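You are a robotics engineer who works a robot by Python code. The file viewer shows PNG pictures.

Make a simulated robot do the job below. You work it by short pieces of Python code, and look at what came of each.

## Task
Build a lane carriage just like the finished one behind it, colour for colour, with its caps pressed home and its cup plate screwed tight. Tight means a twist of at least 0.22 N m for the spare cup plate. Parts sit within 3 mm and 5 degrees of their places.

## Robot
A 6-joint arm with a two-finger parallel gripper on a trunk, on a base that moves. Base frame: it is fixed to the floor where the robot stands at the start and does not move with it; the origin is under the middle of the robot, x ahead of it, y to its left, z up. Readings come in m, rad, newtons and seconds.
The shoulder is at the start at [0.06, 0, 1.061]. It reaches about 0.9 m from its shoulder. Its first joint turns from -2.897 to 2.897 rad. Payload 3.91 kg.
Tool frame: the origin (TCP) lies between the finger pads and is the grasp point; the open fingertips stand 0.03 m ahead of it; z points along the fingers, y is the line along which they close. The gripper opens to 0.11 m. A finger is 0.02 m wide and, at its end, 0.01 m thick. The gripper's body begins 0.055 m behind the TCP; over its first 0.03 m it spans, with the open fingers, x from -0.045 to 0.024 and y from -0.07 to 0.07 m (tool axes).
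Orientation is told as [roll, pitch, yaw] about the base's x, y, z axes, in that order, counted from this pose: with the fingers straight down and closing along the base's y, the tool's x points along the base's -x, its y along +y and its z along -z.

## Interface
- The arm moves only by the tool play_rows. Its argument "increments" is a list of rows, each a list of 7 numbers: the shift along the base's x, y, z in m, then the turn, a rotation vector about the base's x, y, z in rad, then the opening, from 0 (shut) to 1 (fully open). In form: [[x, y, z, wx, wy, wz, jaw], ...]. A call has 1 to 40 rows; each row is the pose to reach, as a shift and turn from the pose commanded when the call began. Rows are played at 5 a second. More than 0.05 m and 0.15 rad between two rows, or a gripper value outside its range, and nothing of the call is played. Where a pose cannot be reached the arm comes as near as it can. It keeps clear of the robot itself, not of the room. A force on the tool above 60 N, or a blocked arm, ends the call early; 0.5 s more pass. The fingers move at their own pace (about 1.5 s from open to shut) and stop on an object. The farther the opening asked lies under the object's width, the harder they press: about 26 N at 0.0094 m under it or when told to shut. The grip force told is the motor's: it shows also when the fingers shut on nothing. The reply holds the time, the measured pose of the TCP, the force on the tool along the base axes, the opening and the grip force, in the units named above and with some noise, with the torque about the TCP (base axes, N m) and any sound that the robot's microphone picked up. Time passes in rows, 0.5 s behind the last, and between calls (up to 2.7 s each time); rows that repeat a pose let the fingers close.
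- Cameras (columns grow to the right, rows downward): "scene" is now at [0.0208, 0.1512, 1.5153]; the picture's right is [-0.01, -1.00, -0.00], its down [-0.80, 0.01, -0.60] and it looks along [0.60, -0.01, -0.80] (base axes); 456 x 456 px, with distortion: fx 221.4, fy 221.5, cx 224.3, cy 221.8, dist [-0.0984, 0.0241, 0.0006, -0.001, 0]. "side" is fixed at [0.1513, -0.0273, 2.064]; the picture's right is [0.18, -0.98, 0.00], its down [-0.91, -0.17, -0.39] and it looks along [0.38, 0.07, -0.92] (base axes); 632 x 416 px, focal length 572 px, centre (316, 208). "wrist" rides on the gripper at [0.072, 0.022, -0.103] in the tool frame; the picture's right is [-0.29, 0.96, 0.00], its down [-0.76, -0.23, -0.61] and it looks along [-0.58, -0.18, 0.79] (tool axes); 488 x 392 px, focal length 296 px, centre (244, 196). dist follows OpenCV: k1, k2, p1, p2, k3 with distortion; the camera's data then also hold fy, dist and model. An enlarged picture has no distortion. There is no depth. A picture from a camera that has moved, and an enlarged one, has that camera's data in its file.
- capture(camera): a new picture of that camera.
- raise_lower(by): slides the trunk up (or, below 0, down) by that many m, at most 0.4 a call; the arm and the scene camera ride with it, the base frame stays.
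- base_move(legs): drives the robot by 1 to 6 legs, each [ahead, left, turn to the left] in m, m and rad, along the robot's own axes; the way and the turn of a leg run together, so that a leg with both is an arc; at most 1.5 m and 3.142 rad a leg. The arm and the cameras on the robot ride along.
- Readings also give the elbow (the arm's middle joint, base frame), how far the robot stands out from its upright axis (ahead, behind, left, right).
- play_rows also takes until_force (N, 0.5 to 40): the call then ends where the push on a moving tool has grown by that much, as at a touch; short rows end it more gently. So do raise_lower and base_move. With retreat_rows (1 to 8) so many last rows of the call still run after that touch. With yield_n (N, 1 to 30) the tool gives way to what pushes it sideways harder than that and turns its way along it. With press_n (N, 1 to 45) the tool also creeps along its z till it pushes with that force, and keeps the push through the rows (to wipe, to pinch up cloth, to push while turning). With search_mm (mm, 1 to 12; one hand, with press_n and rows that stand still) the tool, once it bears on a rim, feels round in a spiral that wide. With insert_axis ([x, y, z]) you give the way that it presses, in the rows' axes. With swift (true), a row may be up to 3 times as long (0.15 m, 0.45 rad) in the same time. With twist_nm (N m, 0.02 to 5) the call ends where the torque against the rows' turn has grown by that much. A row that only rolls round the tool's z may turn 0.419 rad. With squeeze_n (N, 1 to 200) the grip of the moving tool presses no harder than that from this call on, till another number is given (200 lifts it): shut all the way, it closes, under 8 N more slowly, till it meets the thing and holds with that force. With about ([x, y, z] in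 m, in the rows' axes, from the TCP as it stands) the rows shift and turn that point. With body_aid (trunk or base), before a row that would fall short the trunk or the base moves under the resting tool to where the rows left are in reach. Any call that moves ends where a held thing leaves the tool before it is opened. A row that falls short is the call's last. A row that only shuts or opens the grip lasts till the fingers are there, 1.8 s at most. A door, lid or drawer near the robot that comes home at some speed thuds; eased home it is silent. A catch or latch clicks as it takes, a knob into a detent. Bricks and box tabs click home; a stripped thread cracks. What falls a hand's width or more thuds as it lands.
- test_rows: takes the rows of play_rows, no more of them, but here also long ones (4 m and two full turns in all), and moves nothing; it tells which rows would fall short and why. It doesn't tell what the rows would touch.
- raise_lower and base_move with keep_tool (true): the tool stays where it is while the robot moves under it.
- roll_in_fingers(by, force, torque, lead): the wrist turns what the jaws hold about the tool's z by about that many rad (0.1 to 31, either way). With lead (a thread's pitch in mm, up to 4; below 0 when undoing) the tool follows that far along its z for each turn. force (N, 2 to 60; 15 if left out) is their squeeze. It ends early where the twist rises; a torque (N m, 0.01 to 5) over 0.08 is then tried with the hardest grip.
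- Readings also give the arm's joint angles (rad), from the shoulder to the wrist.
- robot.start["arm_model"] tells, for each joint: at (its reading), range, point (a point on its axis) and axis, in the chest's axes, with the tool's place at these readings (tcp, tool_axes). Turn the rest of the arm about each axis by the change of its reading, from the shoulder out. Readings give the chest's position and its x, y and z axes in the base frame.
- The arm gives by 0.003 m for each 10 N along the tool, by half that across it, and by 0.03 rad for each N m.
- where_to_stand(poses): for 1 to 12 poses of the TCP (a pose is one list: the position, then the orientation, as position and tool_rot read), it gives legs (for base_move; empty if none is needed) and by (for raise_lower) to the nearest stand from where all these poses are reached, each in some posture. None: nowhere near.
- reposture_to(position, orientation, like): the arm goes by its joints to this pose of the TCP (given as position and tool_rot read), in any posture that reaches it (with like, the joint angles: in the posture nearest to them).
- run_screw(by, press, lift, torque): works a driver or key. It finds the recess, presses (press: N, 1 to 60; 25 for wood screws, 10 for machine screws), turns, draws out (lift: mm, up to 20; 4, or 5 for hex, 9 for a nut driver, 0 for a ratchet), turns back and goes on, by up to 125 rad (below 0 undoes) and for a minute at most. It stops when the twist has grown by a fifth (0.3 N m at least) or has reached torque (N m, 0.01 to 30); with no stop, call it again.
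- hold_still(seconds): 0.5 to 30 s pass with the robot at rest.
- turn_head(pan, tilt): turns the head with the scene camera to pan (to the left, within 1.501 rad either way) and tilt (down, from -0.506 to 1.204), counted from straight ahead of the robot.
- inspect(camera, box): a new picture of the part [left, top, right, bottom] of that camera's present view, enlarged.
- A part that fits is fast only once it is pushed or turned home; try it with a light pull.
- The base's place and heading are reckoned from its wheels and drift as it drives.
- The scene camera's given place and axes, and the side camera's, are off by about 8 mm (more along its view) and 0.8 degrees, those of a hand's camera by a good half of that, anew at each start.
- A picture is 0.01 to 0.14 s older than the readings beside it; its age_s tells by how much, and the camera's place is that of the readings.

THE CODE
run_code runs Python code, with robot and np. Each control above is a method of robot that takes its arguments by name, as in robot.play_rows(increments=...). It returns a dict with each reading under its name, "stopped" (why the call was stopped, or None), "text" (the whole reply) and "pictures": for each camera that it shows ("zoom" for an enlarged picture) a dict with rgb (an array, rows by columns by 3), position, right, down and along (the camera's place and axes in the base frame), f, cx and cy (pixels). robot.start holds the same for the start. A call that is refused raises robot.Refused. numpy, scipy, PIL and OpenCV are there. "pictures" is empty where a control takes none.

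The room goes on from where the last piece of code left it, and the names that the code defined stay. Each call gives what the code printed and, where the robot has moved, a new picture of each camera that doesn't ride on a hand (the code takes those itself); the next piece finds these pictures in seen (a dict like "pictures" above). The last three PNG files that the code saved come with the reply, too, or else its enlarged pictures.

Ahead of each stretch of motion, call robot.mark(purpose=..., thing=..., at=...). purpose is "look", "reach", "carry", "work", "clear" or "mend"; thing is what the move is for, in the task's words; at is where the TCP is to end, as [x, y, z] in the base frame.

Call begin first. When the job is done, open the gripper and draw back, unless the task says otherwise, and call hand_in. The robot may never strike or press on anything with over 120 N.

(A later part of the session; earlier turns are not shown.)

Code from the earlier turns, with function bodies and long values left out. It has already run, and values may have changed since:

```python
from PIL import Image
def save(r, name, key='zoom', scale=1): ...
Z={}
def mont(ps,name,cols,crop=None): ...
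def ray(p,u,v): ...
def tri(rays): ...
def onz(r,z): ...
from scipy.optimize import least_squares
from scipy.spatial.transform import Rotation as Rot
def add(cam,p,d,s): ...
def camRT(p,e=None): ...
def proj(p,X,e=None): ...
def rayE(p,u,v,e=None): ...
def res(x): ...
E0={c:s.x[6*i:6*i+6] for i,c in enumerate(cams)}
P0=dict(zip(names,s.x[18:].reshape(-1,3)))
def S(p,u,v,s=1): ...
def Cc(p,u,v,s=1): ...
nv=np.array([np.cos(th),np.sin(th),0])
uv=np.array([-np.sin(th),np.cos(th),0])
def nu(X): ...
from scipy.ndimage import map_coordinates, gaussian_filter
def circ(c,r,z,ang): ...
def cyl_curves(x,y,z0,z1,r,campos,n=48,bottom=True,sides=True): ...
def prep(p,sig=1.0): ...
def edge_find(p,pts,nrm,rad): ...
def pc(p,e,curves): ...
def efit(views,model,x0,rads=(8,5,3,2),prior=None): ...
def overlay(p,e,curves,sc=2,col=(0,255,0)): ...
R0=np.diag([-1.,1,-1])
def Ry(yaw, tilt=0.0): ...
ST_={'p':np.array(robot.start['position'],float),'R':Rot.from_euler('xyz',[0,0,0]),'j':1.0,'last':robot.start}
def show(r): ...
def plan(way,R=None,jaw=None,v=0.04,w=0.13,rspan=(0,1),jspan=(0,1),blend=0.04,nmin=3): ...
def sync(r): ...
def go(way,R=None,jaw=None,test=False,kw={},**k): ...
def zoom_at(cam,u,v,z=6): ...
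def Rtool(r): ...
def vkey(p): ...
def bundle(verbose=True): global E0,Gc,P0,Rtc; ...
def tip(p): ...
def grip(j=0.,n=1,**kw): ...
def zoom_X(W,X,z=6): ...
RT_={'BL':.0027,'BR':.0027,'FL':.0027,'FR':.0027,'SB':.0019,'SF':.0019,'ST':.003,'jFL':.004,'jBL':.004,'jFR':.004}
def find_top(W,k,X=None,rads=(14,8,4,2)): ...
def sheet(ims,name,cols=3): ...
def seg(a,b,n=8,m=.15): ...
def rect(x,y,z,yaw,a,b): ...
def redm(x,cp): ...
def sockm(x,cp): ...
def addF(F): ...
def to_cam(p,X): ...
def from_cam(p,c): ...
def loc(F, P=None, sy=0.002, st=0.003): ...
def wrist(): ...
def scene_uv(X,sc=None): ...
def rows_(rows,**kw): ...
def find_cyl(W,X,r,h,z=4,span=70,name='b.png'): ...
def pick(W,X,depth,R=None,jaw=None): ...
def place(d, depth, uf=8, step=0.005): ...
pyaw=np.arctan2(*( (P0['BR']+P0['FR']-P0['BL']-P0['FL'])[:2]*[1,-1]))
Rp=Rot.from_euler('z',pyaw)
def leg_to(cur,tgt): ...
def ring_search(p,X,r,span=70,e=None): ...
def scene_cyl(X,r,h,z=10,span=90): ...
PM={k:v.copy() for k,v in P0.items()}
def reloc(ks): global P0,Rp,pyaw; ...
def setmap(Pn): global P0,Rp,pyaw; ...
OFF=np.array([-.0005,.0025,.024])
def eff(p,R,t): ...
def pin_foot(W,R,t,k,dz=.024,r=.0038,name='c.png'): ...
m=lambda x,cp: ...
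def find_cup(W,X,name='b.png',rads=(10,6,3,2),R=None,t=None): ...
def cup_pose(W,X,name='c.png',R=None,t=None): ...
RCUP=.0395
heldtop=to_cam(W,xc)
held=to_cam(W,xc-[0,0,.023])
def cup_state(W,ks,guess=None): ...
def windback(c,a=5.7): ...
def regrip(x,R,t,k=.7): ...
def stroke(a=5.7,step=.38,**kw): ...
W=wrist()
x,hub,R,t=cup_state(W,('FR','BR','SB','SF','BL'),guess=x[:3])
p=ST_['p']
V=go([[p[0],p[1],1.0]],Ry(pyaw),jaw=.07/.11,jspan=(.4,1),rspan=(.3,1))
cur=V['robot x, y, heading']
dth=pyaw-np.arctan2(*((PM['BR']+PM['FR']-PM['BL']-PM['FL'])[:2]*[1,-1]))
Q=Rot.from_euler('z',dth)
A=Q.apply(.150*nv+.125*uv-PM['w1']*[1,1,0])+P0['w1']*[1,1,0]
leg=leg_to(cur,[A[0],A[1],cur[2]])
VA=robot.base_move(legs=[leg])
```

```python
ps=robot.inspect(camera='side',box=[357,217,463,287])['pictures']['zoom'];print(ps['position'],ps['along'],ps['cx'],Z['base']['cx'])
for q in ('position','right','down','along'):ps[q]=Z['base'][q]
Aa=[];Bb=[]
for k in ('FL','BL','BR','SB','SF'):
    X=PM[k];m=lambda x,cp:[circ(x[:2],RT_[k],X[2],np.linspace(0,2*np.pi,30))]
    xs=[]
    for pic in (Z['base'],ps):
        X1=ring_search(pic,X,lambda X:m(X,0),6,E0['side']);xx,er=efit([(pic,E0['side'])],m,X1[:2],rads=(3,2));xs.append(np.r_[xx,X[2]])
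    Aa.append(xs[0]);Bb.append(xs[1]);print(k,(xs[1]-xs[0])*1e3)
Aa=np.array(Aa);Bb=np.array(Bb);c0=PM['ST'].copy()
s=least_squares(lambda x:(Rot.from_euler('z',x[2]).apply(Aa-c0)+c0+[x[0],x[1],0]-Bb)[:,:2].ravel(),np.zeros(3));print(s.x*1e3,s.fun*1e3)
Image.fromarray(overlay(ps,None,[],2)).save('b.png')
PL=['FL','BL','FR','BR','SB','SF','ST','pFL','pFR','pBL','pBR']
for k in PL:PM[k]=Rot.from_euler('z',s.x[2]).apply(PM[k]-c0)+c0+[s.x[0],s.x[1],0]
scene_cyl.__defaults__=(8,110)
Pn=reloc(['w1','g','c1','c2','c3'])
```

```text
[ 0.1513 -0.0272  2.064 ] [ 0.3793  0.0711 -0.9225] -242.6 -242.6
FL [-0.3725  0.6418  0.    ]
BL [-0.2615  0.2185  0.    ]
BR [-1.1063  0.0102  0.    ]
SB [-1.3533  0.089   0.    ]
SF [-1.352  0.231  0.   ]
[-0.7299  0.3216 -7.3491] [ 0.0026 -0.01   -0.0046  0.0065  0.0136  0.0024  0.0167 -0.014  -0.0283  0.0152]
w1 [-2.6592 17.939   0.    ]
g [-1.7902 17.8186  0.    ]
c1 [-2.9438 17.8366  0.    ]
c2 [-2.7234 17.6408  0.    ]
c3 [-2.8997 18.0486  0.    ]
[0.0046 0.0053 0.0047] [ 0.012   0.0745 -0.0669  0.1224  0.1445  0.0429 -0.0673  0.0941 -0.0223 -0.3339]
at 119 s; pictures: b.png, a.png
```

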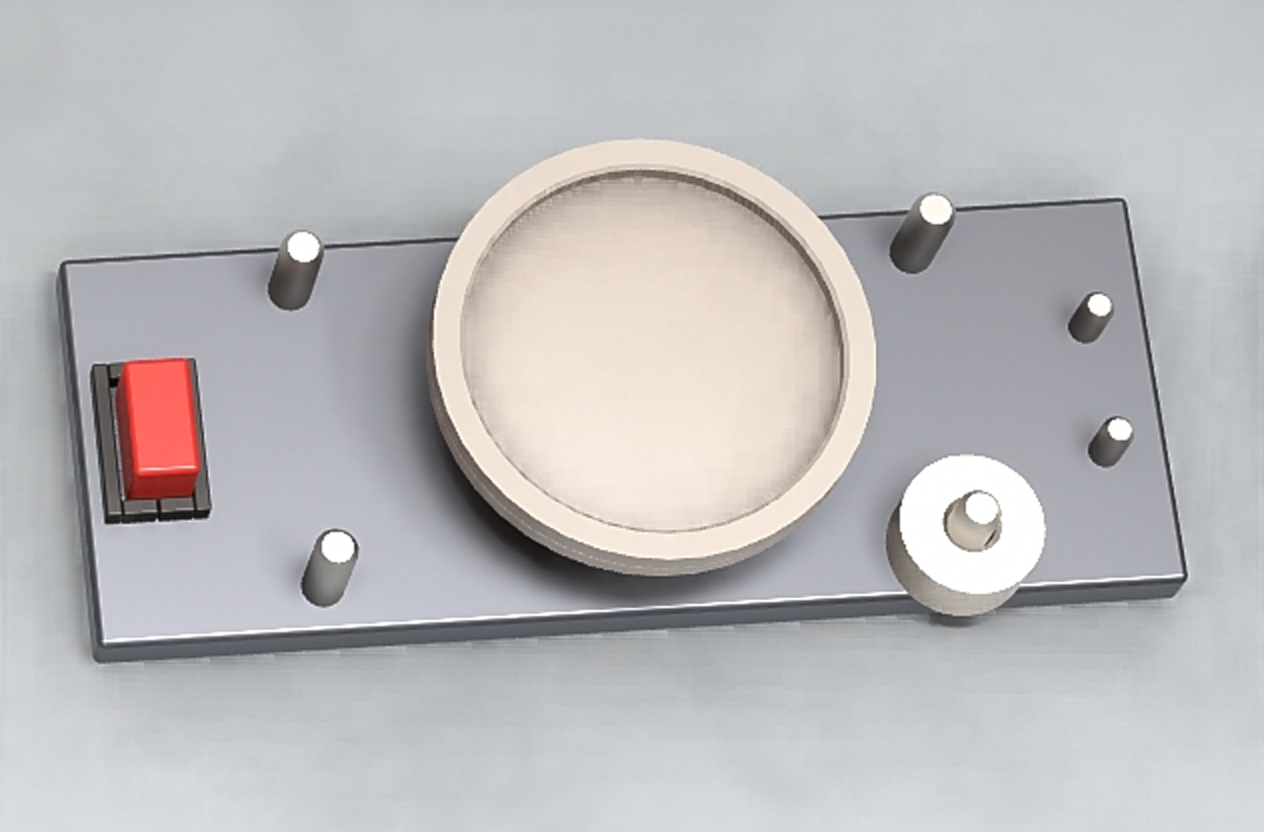

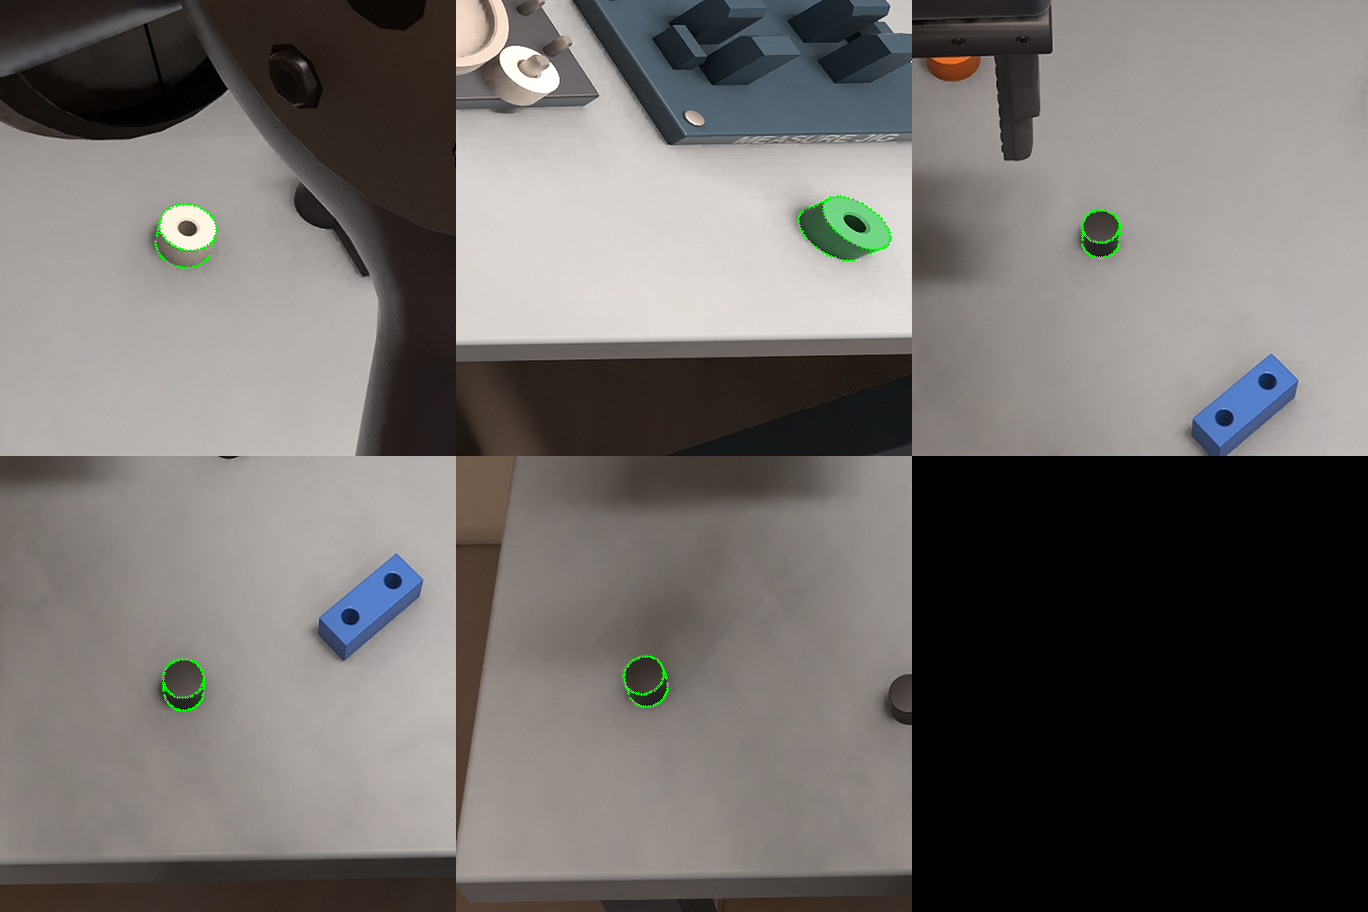

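```python
setmap(Pn)
sync(VA);ST_['R']=Ry(VA['tool_rot'][2])
W=wrist();print(np.array(VA['position'])-tip(W));OFF=np.array([-.0005,.003,.024])
b=P0['o2'];tg=b+OFF+[0,0,.022]
robot.mark(purpose='reach',thing='orange roller',at=(b+OFF-[0,0,.010]).tolist())
V=go([[tg[0]-.005,tg[1],0.96],tg],Ry(pyaw),0.042/.11,blend=.05,jspan=(0,.8))
W=save(robot.capture(camera='wrist'),'a.png','wrist',2)
xb=find_cyl(W,b,.013,.014);print(ST_['p'])
```

```text
[-0.0008  0.0005  0.0234]
{'time_s': 121.2, 'position': [0.5583, 0.498, 0.9142], 'tool_rot': [-0.006, -0.009, 0.257], 'wrist_force': [-0.6, -0.3, -0.5], 'moment': [0.03, -0.04, -0.03], 'width': 0.0424, 'gripper_force': 0.0, 'joint angles': [-0.457, 0.782, 0.0, 1.412, -0.009, 0.942, 0.433], 'stopped': None}
a.png (976, 784) {'position': array([0.4823, 0.4994, 1.0158]), 'right': array([ 0.0378,  0.9993, -0.0039]), 'down': array([ 0.7887, -0.0274,  0.6142]), 'along': array([ 0.6137, -0.0263, -0.7892]), 'f': 296.3, 'cx': 244.0, 'cy': 196.0, 'age_s': 0.095}
cyl [0.5588 0.4935 0.8669] d [ 1.0575 -0.644  -0.8185] err 0.21 rel tip [  0.9429  -1.8312 -22.5915]
[0.5573 0.4971 0.9137]
at 121 s; pictures: scene, side, a.png, b.png
```

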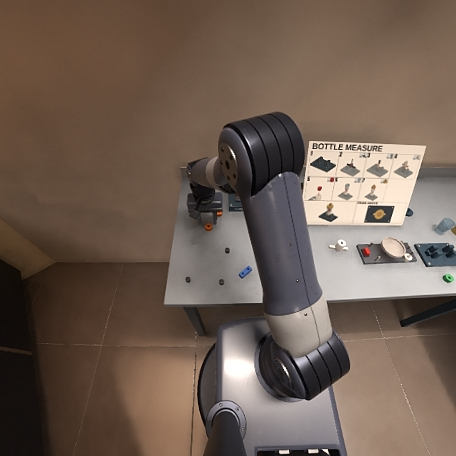

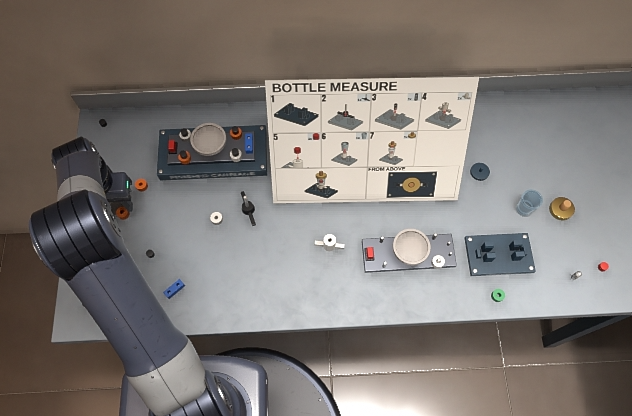

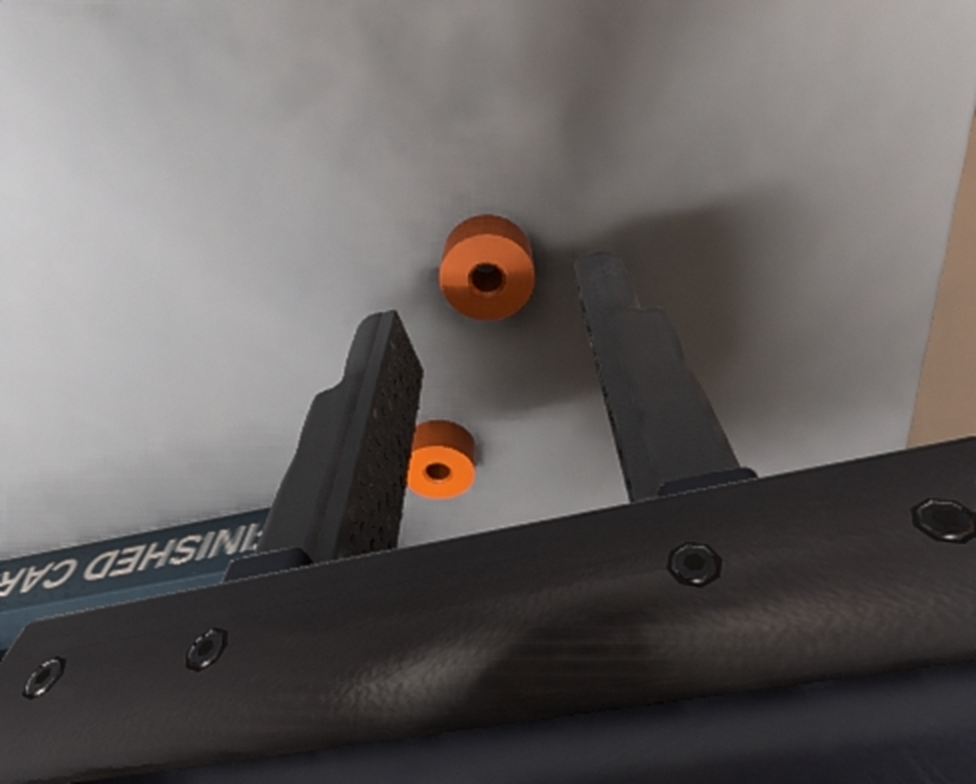

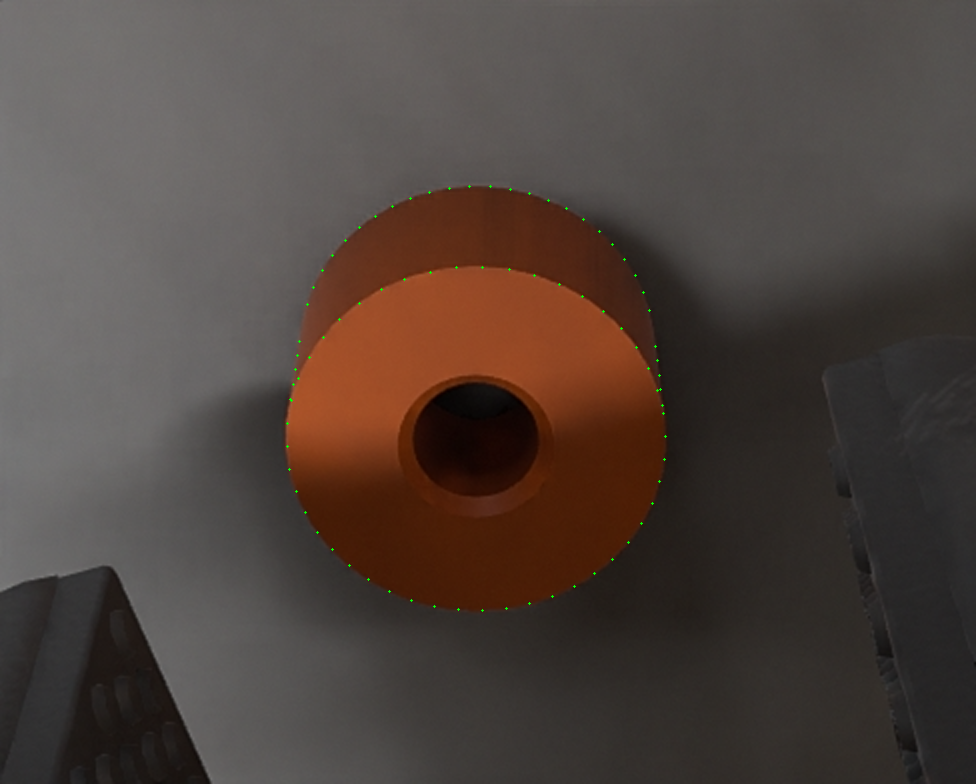

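```python
ST_['R']=Rot.from_euler('xyz',[-.004,-.006,pyaw])
def fetch(W,xb,r,h,depth,k,psi,thing,Rpick,via=None,gap=.009,tilt=0.,zc=.98):
    global held,heldtop
    V=pick(W,xb,depth,R=Rpick)
    W=wrist();xh=find_cyl(W,tip(W)+[0,0,depth],r,h,span=30,name='c.png')
    assert 2*r-.003<V['width']<2*r+.001
    held=to_cam(W,xh-[0,0,h]);heldtop=to_cam(W,xh)
    Rn=Ry(pyaw+np.radians(psi),tilt)
    o=Rn.as_matrix()@R0@(Rtc.T@(held-Gc)+[0,0,.024])
    tg=P0[k]+[0,0,gap]-o+OFF*[1,1,0]
    robot.mark(purpose='carry',thing=thing,at=(tg-[0,0,gap+(.024 if r>.01 else .010)]).tolist())
    p=ST_['p']
    way=[[p[0],p[1],zc]]+([] if via is None else [[via[0],via[1],zc]])+[[tg[0],tg[1],.98],tg]
    V=go(way,Rn,blend=.05,rspan=(.12,.88),v=.048)
    W=save(robot.capture(camera='wrist'),'a.png','wrist',2)
    return V,W
V,W=fetch(W,xb,.013,.014,.010,'BR',-75,'orange roller',Ry(pyaw))
```

```text
{'time_s': 123.1, 'position': [0.5593, 0.4959, 0.8808], 'tool_rot': [0.0, 0.002, 0.255], 'wrist_force': [0.0, -0.5, 0.5], 'moment': [0.02, 0.0, -0.01], 'width': 0.0247, 'gripper_force': 25.7, 'joint angles': [-0.45, 0.843, 0.0, 1.426, 0.0, 0.873, 0.421], 'stopped': None}
cyl [0.5597 0.4923 0.8681] d [ 0.7397 -0.0889  0.9293] err 0.37 rel tip [ 0.7397 -0.0889 10.9293]
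{'time_s': 128.1, 'position': [0.6264, -0.1939, 0.9268], 'tool_rot': [0.003, -0.001, -1.057], 'wrist_force': [0.0, -0.7, -0.1], 'moment': [0.03, -0.03, -0.04], 'width': 0.0247, 'gripper_force': 26.3, 'joint angles': [0.93, 0.995, 0.0, 0.951, 0.002, 1.194, 0.353], 'stopped': None}
a.png (976, 784) {'position': array([ 0.6109, -0.1214,  1.0313]), 'right': array([0.976 , 0.2178, 0.0013]), 'down': array([ 0.1725, -0.7763,  0.6063]), 'along': array([ 0.133 , -0.5916, -0.7952]), 'f': 296.3, 'cx': 244.0, 'cy': 196.0, 'age_s': 0.091}
at 128 s; pictures: scene, side, c.png, a.png
```

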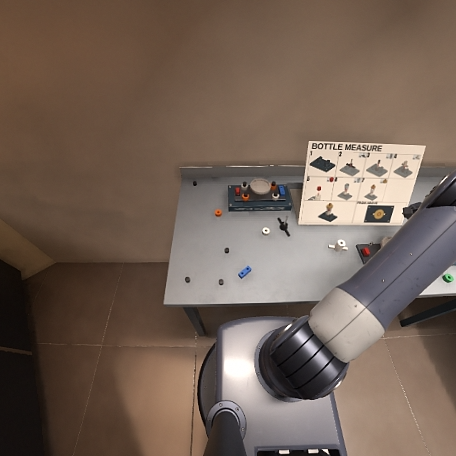

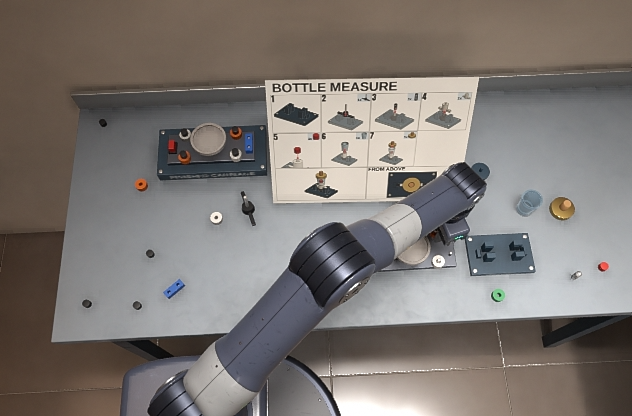

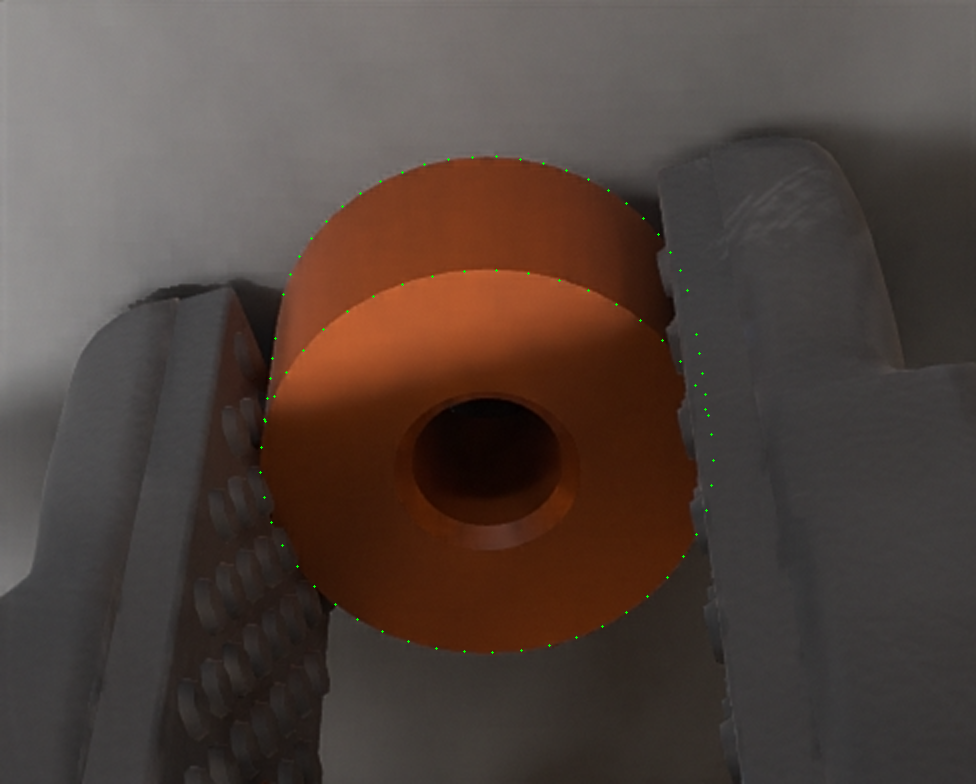

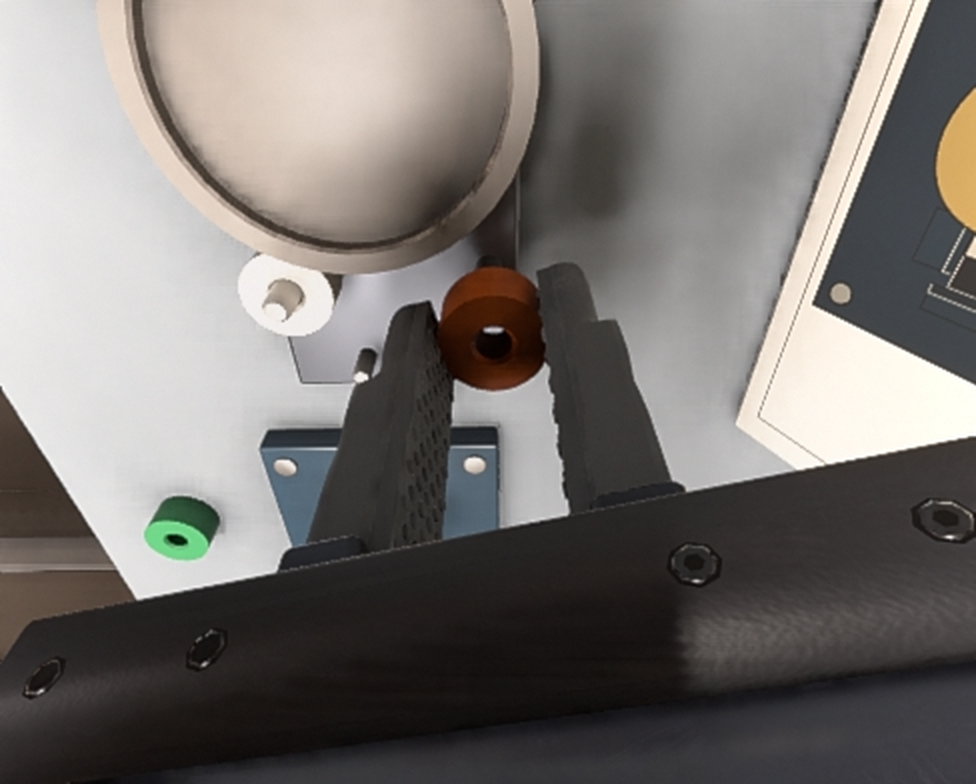

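```python
ON={'FR':'roller'};BLUE=[False]
def cupc():return np.r_[np.mean([P0[k][:2] for k in ('FL','FR','BL','BR')],0),P0['pFL'][2]+.0409]
def visible(X,R,t,width,hp):
    d=t-X;L=np.linalg.norm(d,axis=1,keepdims=True);s=np.arange(.0015,.13,.0005)
    Q=X[:,None,:]+(d/L)[:,None,:]*s[None,:,None]
    T=((Q-t)@R-Gc)@Rtc;ax,ay,tz=np.abs(T[...,0]),np.abs(T[...,1]),T[...,2];w=width/2
    o=(ax<.0125)&(ay>w-.002)&(((ay<w+.0125)&(tz<.002))|((ay<w+.019)&(tz<-.012))|((ay<w+.024)&(tz<-.04)))
    o|=(tz<-.076)&(T[...,0]<.027)
    if hp is not None:
        c,r,h=hp;c=t+R@c;o|=(np.linalg.norm(Q[...,:2]-c[:2],axis=-1)<r+.0008)&(Q[...,2]>c[2]-.0005)&(Q[...,2]<c[2]+h+.0005)
    z0=P0['pFL'][2];cy=[(cupc(),.0402,.030,.0409)]
    for k in ('FL','FR','BL','BR'):
        cy.append((P0[k],.0035,0,.024))
        if k in ON:cy.append((P0[k],.0137,0,.014))
        if ON.get(k)=='cap':cy.append((P0[k],.0076,.014,.0272))
    for c,r,a,b in cy:o|=(np.linalg.norm(Q[...,:2]-c[:2],axis=-1)<r)&(Q[...,2]>z0+a)&(Q[...,2]<z0+b)
    Lq=(Q-cupc())@Rp.as_matrix()
    o|=(np.abs(Lq[...,0])<.012)&(np.abs(Lq[...,1]-.0866)<.007)&(Q[...,2]<z0+.0205)
    if BLUE[0]:o|=(np.abs(Lq[...,0])<.023)&(np.abs(Lq[...,1]+.088)<.008)&(Q[...,2]<z0+.0165)
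    c=(X-t)@R;u=244+296.3*c[:,0]/c[:,2];v=196+296.3*c[:,1]/c[:,2]
    return ~o.any(1)&(u>3)&(u<485)&(v>3)&(v<389)
def feats(t):
    z0=P0['pFL'][2];full=lambda n:np.linspace(0,2*np.pi,n);Fs={'cup':[circ(cupc(),RCUP,cupc()[2],full(150))]}
    for k in ('FL','FR','BL','BR'):
        if ON.get(k)=='cap':Fs[k]=cyl_curves(*P0[k][:2],z0+.0143,z0+.0271,.00795,t,n=32)
        else:
            Fs[k]=[circ(P0[k],.0028,P0[k][2],full(30))]
            if k not in ON:Fs[k]+=cyl_curves(*P0[k][:2],z0,z0+.02,.004,t,n=40)[1:]
            else:Fs[k]+=cyl_curves(*P0[k][:2],z0+.014,z0+.022,.004,t,n=40)[2:]
    if not BLUE[0]:
        for k in ('SB','SF'):Fs[k]=[circ(P0[k],.00203,P0[k][2],full(24))]+cyl_curves(*P0[k][:2],z0,z0+.01,.003,t,n=30)[1:]
    return Fs
def locate(W,width,hp=None,skip=(),name='b.png'):
    R0_,t0=camRT(W,E0['wrist']);Fs={k:v for k,v in feats(t0).items() if k not in skip};items=[]
    pose=lambda x:(Rot.from_rotvec(x[3:]).as_matrix()@R0_,t0+x[:3])
    for k,cv in Fs.items():
        X=np.vstack(cv);vis=visible(X,R0_,t0,width,hp)
        if vis.sum()<6:continue
        q=proj(W,X[vis],E0['wrist']);lo,hi=q.min(0)-10,q.max(0)+10;z=min(5,488/(hi-lo)[0],392/(hi-lo)[1])
        items.append((k,zoom_at('wrist',*((lo+hi)/2),max(z,1.05)),cv,X))
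    # coarse search over the camera's place
    G=[]
    for k,p,cv,X in items:
        g=prep(p,2.0);gy,gx=np.gradient(g,axis=(0,1));vis=visible(X,R0_,t0,width,hp);G.append((p,gx,gy,X[vis],pc(p,E0['wrist'],cv)[1][vis]))
    gr=np.arange(-.0045,.0046,.0003);D=np.array([[a,b,c] for a in gr for b in gr for c in (-.002,-.001,0,.001,.002)]);sc=np.zeros(len(D))
    for p,gx,gy,X,n in G:
        q=proj(p,X[None]-D[:,None],E0['wrist'])-.5;co=[q[...,1],q[...,0]]
        sc+=(sum((map_coordinates(gx[...,c],co,order=1)*n[:,0]+map_coordinates(gy[...,c],co,order=1)*n[:,1])**2 for c in range(3))**.25).sum(1)
    x=np.r_[D[sc.argmax()],0,0,0]
    for rad in (8,5,3,2,2):
        R,t=pose(x);T=[]
        for k,p,cv,X in items:
            q,n=pc(eff(p,R,t),None,cv);e_,ok=edge_find(p,q,n,rad);ok&=visible(X,R,t,width,hp);T.append((p,X[ok],e_[ok],n[ok]))
        def f(y):
            R,t=pose(y);return np.concatenate([((proj(eff(p,R,t),X)-e_)*n).sum(1) for p,X,e_,n in T])
        def fr(y):
            r=f(y);c=max(.5,rad/4);return np.r_[np.sign(r)*c*np.sqrt(np.log1p((r/c)**2)),y/[.004,.004,.0012,.001,.001,.006]*2]
        x=least_squares(fr,x,x_scale=.001).x
    R,t=pose(x);print('loc',(x*1e3).round(2),{it[0]:(len(a[1]),round(float(np.median(np.abs(((proj(eff(a[0],R,t),a[1])-a[2])*a[3]).sum(1)))),2) if len(a[1]) else None) for it,a in zip(items,T)})
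    sheet([overlay(eff(p,R,t),None,[X],1) for p,X,_,_ in T],name,min(3,len(T)))
    return R,t
R,t=locate(W,V['width'],(held,.013,.014));print(Rp.inv().apply(P0['BR']-(t+R@held))*1e3)
F=[find_top(W,k) for k in ('FR','jFL','jBL')];R_,t_=loc(F);print(Rp.inv().apply(P0['BR']-(t_+R_@held))*1e3)
xh=find_cyl(W,from_cam(W,heldtop),.013,.014,span=6,name='c.png')
```

```text
loc [ 2.35 -0.82 -1.04  0.3  -0.09 -0.91] {'cup': (88, 0.25), 'FR': (37, 0.26), 'BR': (9, 0.24)}
[ -1.2832  -3.4532 -10.4137]
FR d [-2.5965 -0.041 ] r 2.84 err 0.06
jFL d [-2.4335 -0.3166] r 4.14 err 0.28
jBL d [-1.6154 -0.3205] r 3.93 err 0.32
loc [ 2.348  -0.9838 -1.5679 -0.6333  0.2398 -1.7679] res [ 0.3 -0.5  0.4  1.  -0.9 -0.3]
[-1.1083 -3.1904 -9.9508]
cyl [ 0.6267 -0.195   0.915 ] d [ 0.0433 -0.0863 -0.2075] err 0.23 rel tip [ 0.124  -0.8607 10.7194]
at 128 s; pictures: b.png, c.png
```

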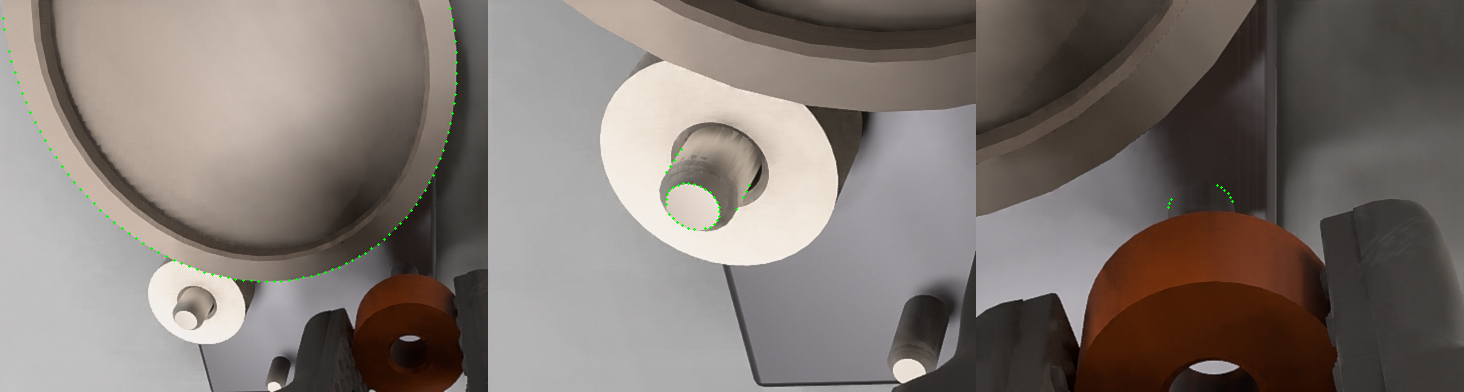

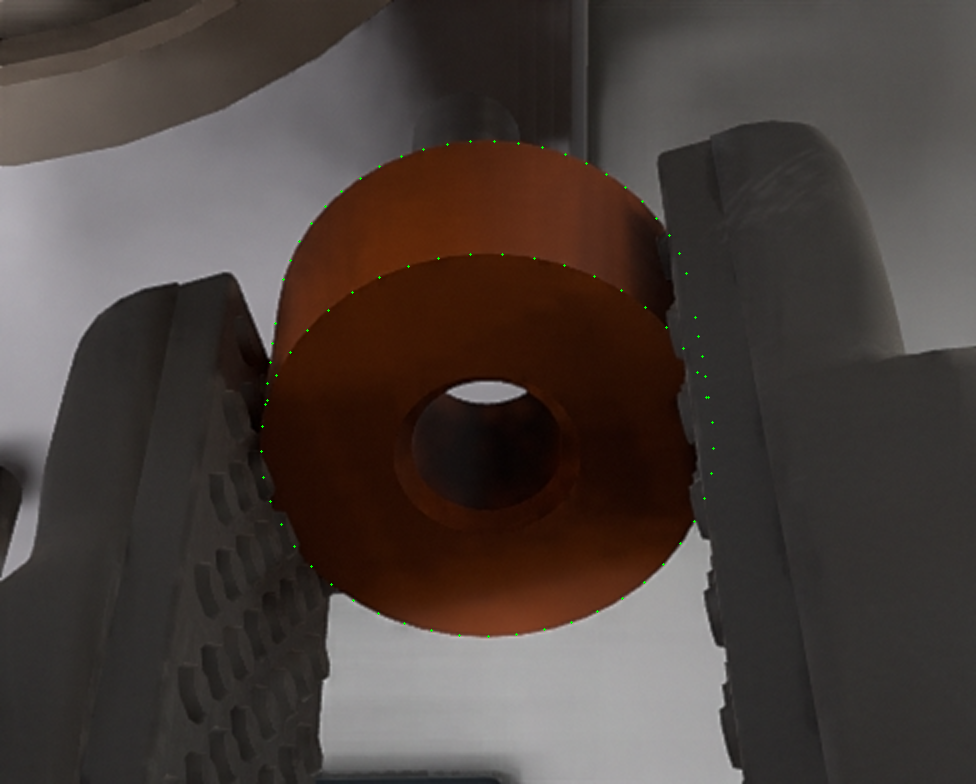

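```python
d=P0['BR']-(t+R@held);print(d)
V=place(d,.0245)
W=save(robot.capture(camera='wrist'),'a.png','wrist',2);ON['BR']='roller'
R,t=locate(W,V['width'],None);print(Rp.inv().apply(P0['BR']-(t+R@held))*1e3)
```

```text
[-0.0004 -0.0037 -0.0104]
{'time_s': 130.0, 'position': [0.6262, -0.1981, 0.8928], 'tool_rot': [0.001, 0.003, -1.058], 'wrist_force': [-2.3, -0.1, 2.9], 'moment': [0.0, 0.11, 0.01], 'width': 0.0247, 'gripper_force': 25.8, 'joint angles': [0.934, 1.054, 0.0, 0.951, 0.002, 1.14, 0.347], 'stopped': None}
['head pan, tilt: [-0.014, 0.923]']
a.png (976, 784) {'position': array([ 0.6108, -0.1261,  0.9972]), 'right': array([0.9758, 0.2187, 0.0001]), 'down': array([ 0.1738, -0.7763,  0.6059]), 'along': array([ 0.1326, -0.5912, -0.7956]), 'f': 296.3, 'cx': 244.0, 'cy': 196.0, 'age_s': 0.094}
loc [ 2.53  0.11 -0.67  0.4  -0.1  -1.74] {'cup': (76, 0.27), 'FR': (37, 0.28), 'BR': (38, 0.25)}
[-0.2832  0.132  23.3627]
at 130 s; pictures: scene, side, a.png, b.png
```

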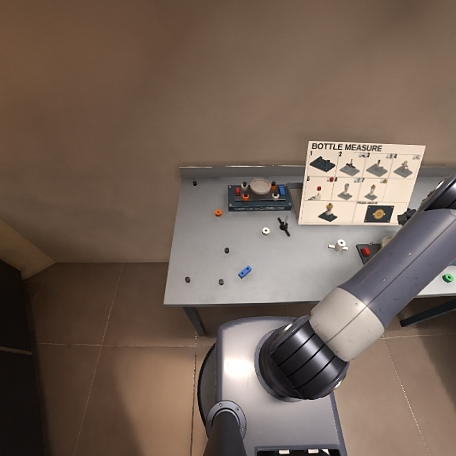

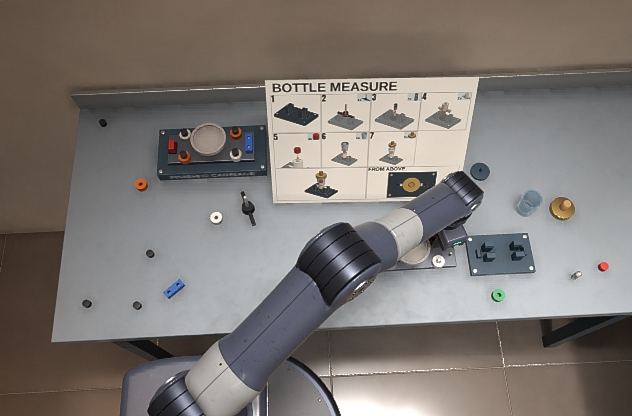

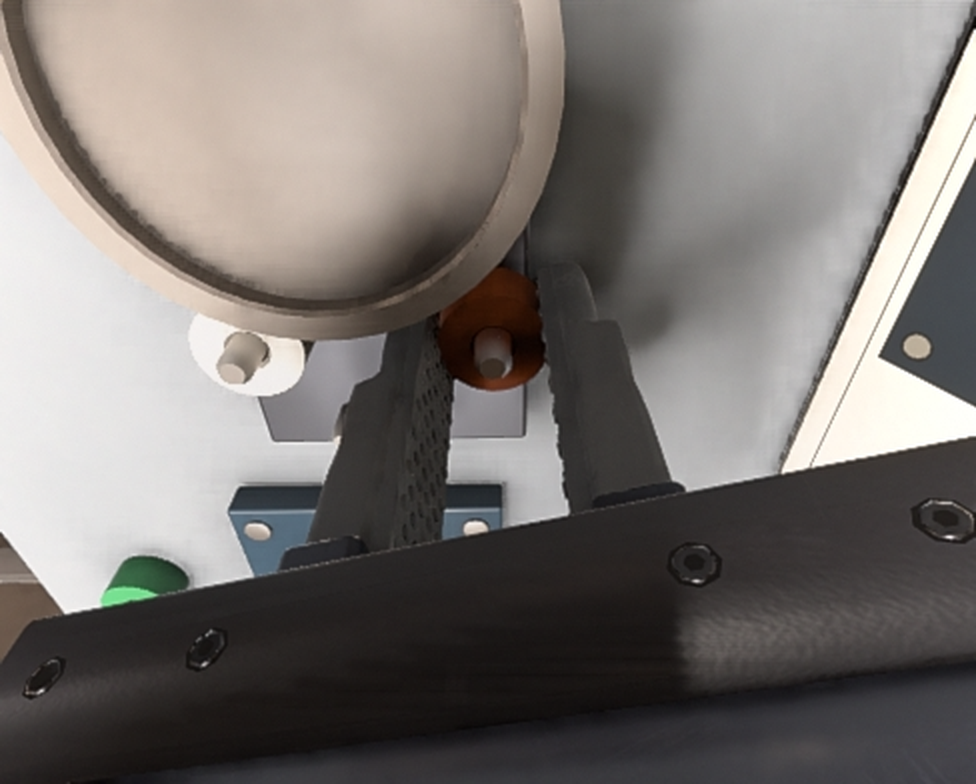

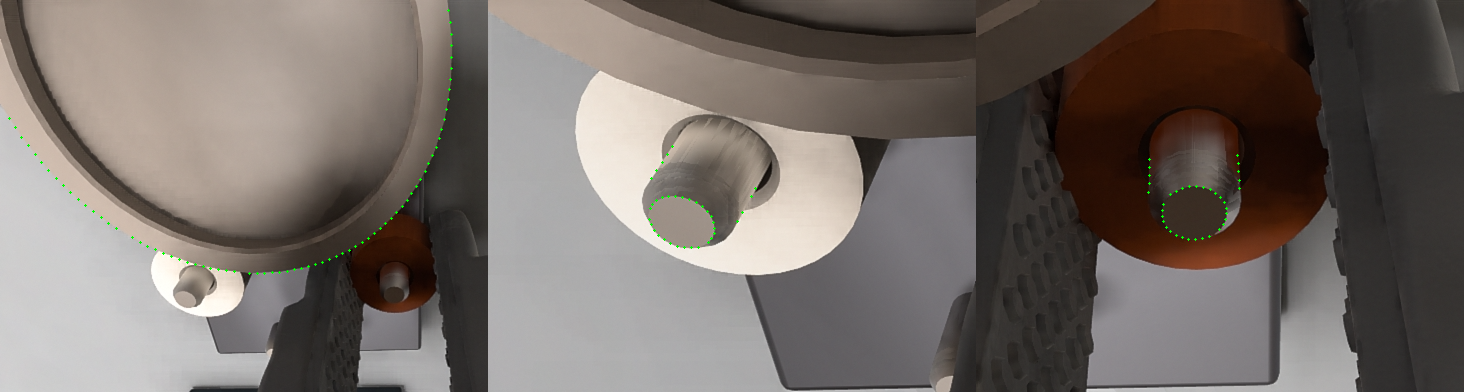

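```python
for k in PL+['jFL','jBL','jFR']:P0[k]=P0[k]-[.0020,.0010,0]
def NU(n,u):return n*nv+u*uv+[.004,.007,0]
def leave_to(thing0,open0,thing,b,R,open1,via=None,depth=.010,zc=.98,hov=.022):
    p=ST_['p']
    robot.mark(purpose='clear',thing=thing0,at=[p[0],p[1],zc])
    if open0 is not None: grip(open0/.11)
    tg=b+[0,0,hov]-R.as_matrix()@R0@np.array([0,0,.024])+OFF*[1,1,0]
    robot.mark(purpose='reach',thing=thing,at=(tg-[0,0,hov+depth]).tolist())
    way=[[p[0],p[1],zc+.01]]+([] if via is None else [[via[0],via[1],zc]])+[[tg[0],tg[1],zc],tg]
    V=go(way,R,open1/.11,blend=.05,rspan=(.12,.88),jspan=(.15,.7),v=.048)
    W=save(robot.capture(camera='wrist'),'a.png','wrist',2)
    return V,W
OFF=np.array([0,.002,.024])
V,W=leave_to('orange roller',.034,'orange roller',P0['o1'],Ry(pyaw-np.radians(50)),.042,via=NU(.60,.05))
xb=find_cyl(W,P0['o1'],.013,.014)
```

```text
{'time_s': 130.6, 'position': [0.6285, -0.198, 0.8917], 'tool_rot': [-0.002, 0.004, -1.055], 'wrist_force': [-0.6, 0.7, 3.6], 'moment': [0.04, 0.02, -0.04], 'width': 0.0338, 'gripper_force': 0.1, 'joint angles': [0.934, 1.056, 0.0, 0.949, 0.0, 1.14, 0.349], 'stopped': None}
{'time_s': 135.8, 'position': [0.6314, 0.4756, 0.9131], 'tool_rot': [0.002, -0.001, -0.621], 'wrist_force': [0.4, -1.1, 0.6], 'moment': [-0.03, -0.04, 0.0], 'width': 0.043, 'gripper_force': 0.2, 'joint angles': [-0.337, 0.887, 0.0, 1.215, -0.002, 1.038, 1.185], 'stopped': None}
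a.png (976, 784) {'position': array([0.5869, 0.5347, 1.0161]), 'right': array([0.7929, 0.6094, 0.0026]), 'down': array([ 0.482 , -0.6296,  0.6093]), 'along': array([ 0.373 , -0.4818, -0.7929]), 'f': 296.3, 'cx': 244.0, 'cy': 196.0, 'age_s': 0.098}
cyl [0.6338 0.474  0.8679] d [ 1.3798 -0.1404  0.204 ] err 0.21 rel tip [  1.5469  -1.0631 -21.3901]
at 136 s; pictures: scene, side, a.png, b.png
```

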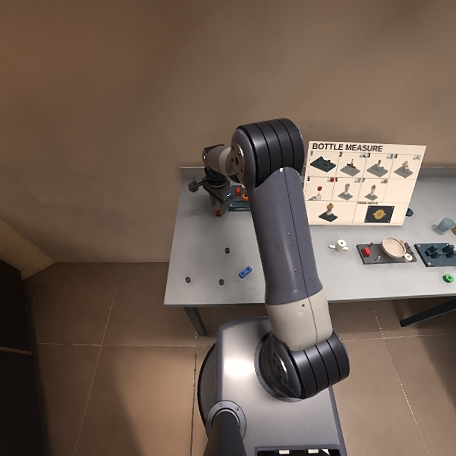

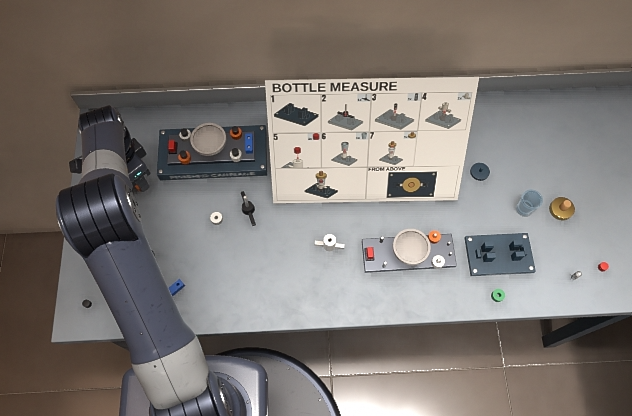

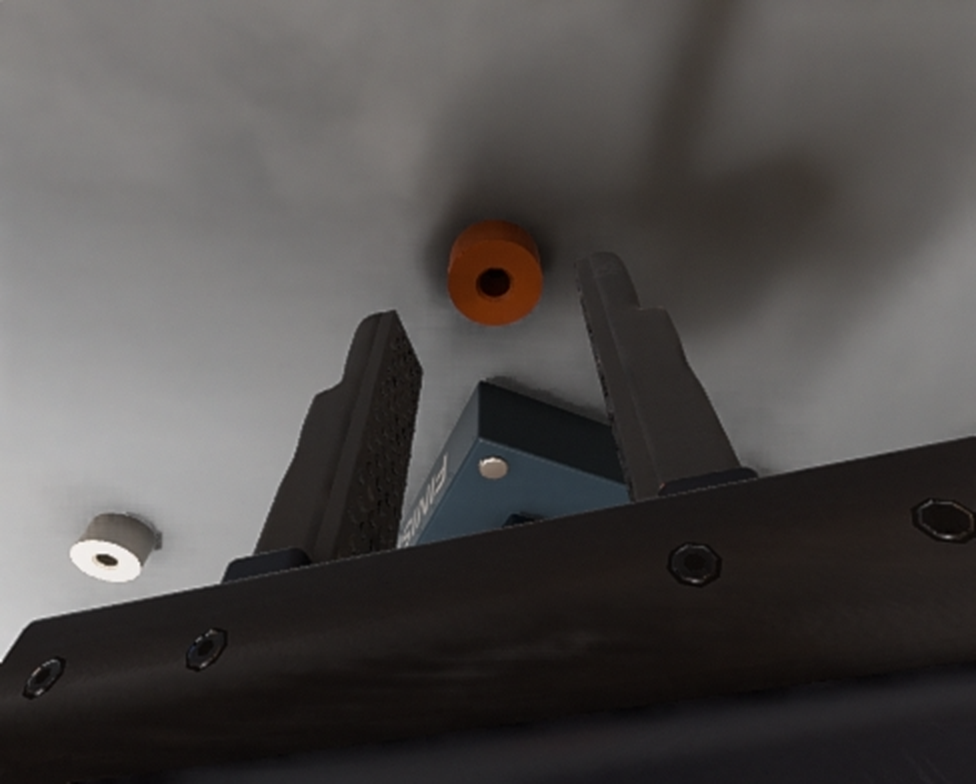

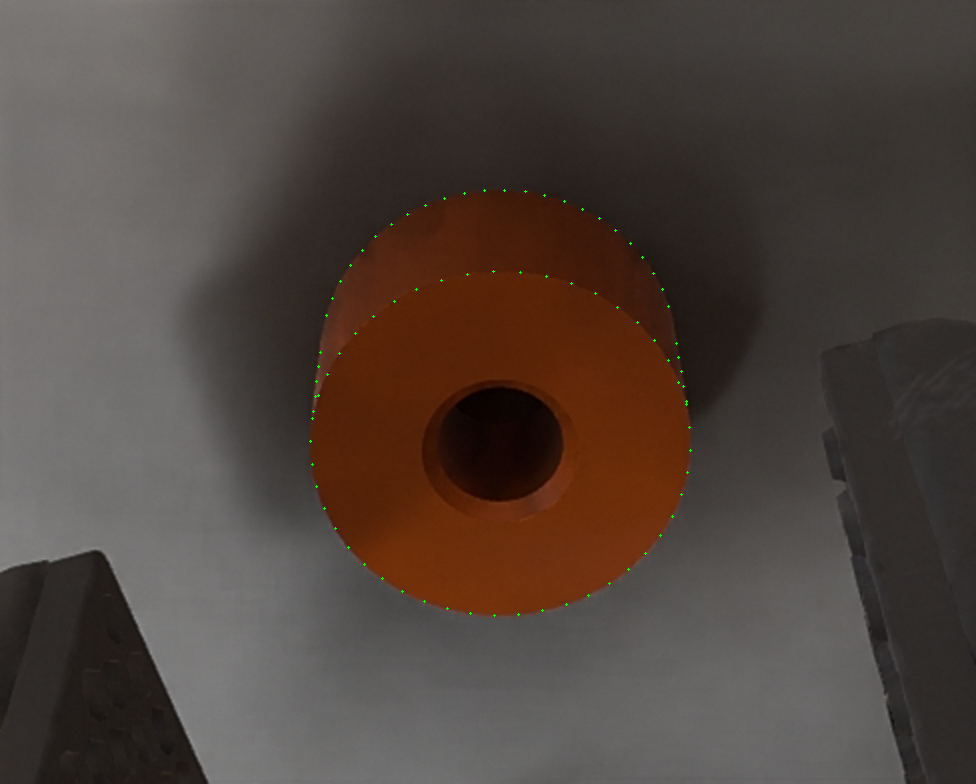

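```python
V,W=fetch(W,xb,.013,.014,.009,'FL',-85,'orange roller',None,via=NU(.60,.10),zc=.99)
R,t=locate(W,V['width'],(held,.013,.014));print(Rp.inv().apply(P0['FL']-(t+R@held))*1e3)
```

```text
{'time_s': 137.6, 'position': [0.635, 0.4755, 0.8839], 'tool_rot': [0.003, 0.005, -0.623], 'wrist_force': [0.6, -0.1, 0.7], 'moment': [0.01, -0.03, 0.03], 'width': 0.025, 'gripper_force': 25.8, 'joint angles': [-0.332, 0.937, 0.0, 1.218, 0.007, 0.983, 1.175], 'stopped': None}
cyl [0.6331 0.4752 0.8684] d [-0.2374 -0.2032 -0.9983] err 0.23 rel tip [-0.2374 -0.2032  8.0017]
{'time_s': 142.2, 'position': [0.5437, -0.0994, 0.9282], 'tool_rot': [0.0, 0.001, -1.228], 'wrist_force': [0.5, -0.5, -0.2], 'moment': [-0.02, 0.03, 0.0], 'width': 0.0246, 'gripper_force': 26.3, 'joint angles': [0.89, 0.707, 0.0, 1.497, 0.002, 0.937, 0.564], 'stopped': None}
a.png (976, 784) {'position': array([ 0.5413, -0.026 ,  1.0316]), 'right': array([ 0.9988,  0.0489, -0.0011]), 'down': array([ 0.0395, -0.794 ,  0.6067]), 'along': array([ 0.0288, -0.6059, -0.795 ]), 'f': 296.3, 'cx': 244.0, 'cy': 196.0, 'age_s': 0.09}
loc [-0.58 -0.18  0.61 -0.18 -0.22 -2.2 ] {'cup': (17, 0.4), 'FL': (13, 0.82), 'FR': (0, None), 'BL': (59, 0.25), 'BR': (7, 0.81), 'SB': (0, None), 'SF': (0, None)}
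[-1.2114 -1.2375 -9.4541]
at 142 s; pictures: scene, side, c.png, a.png, b.png
```

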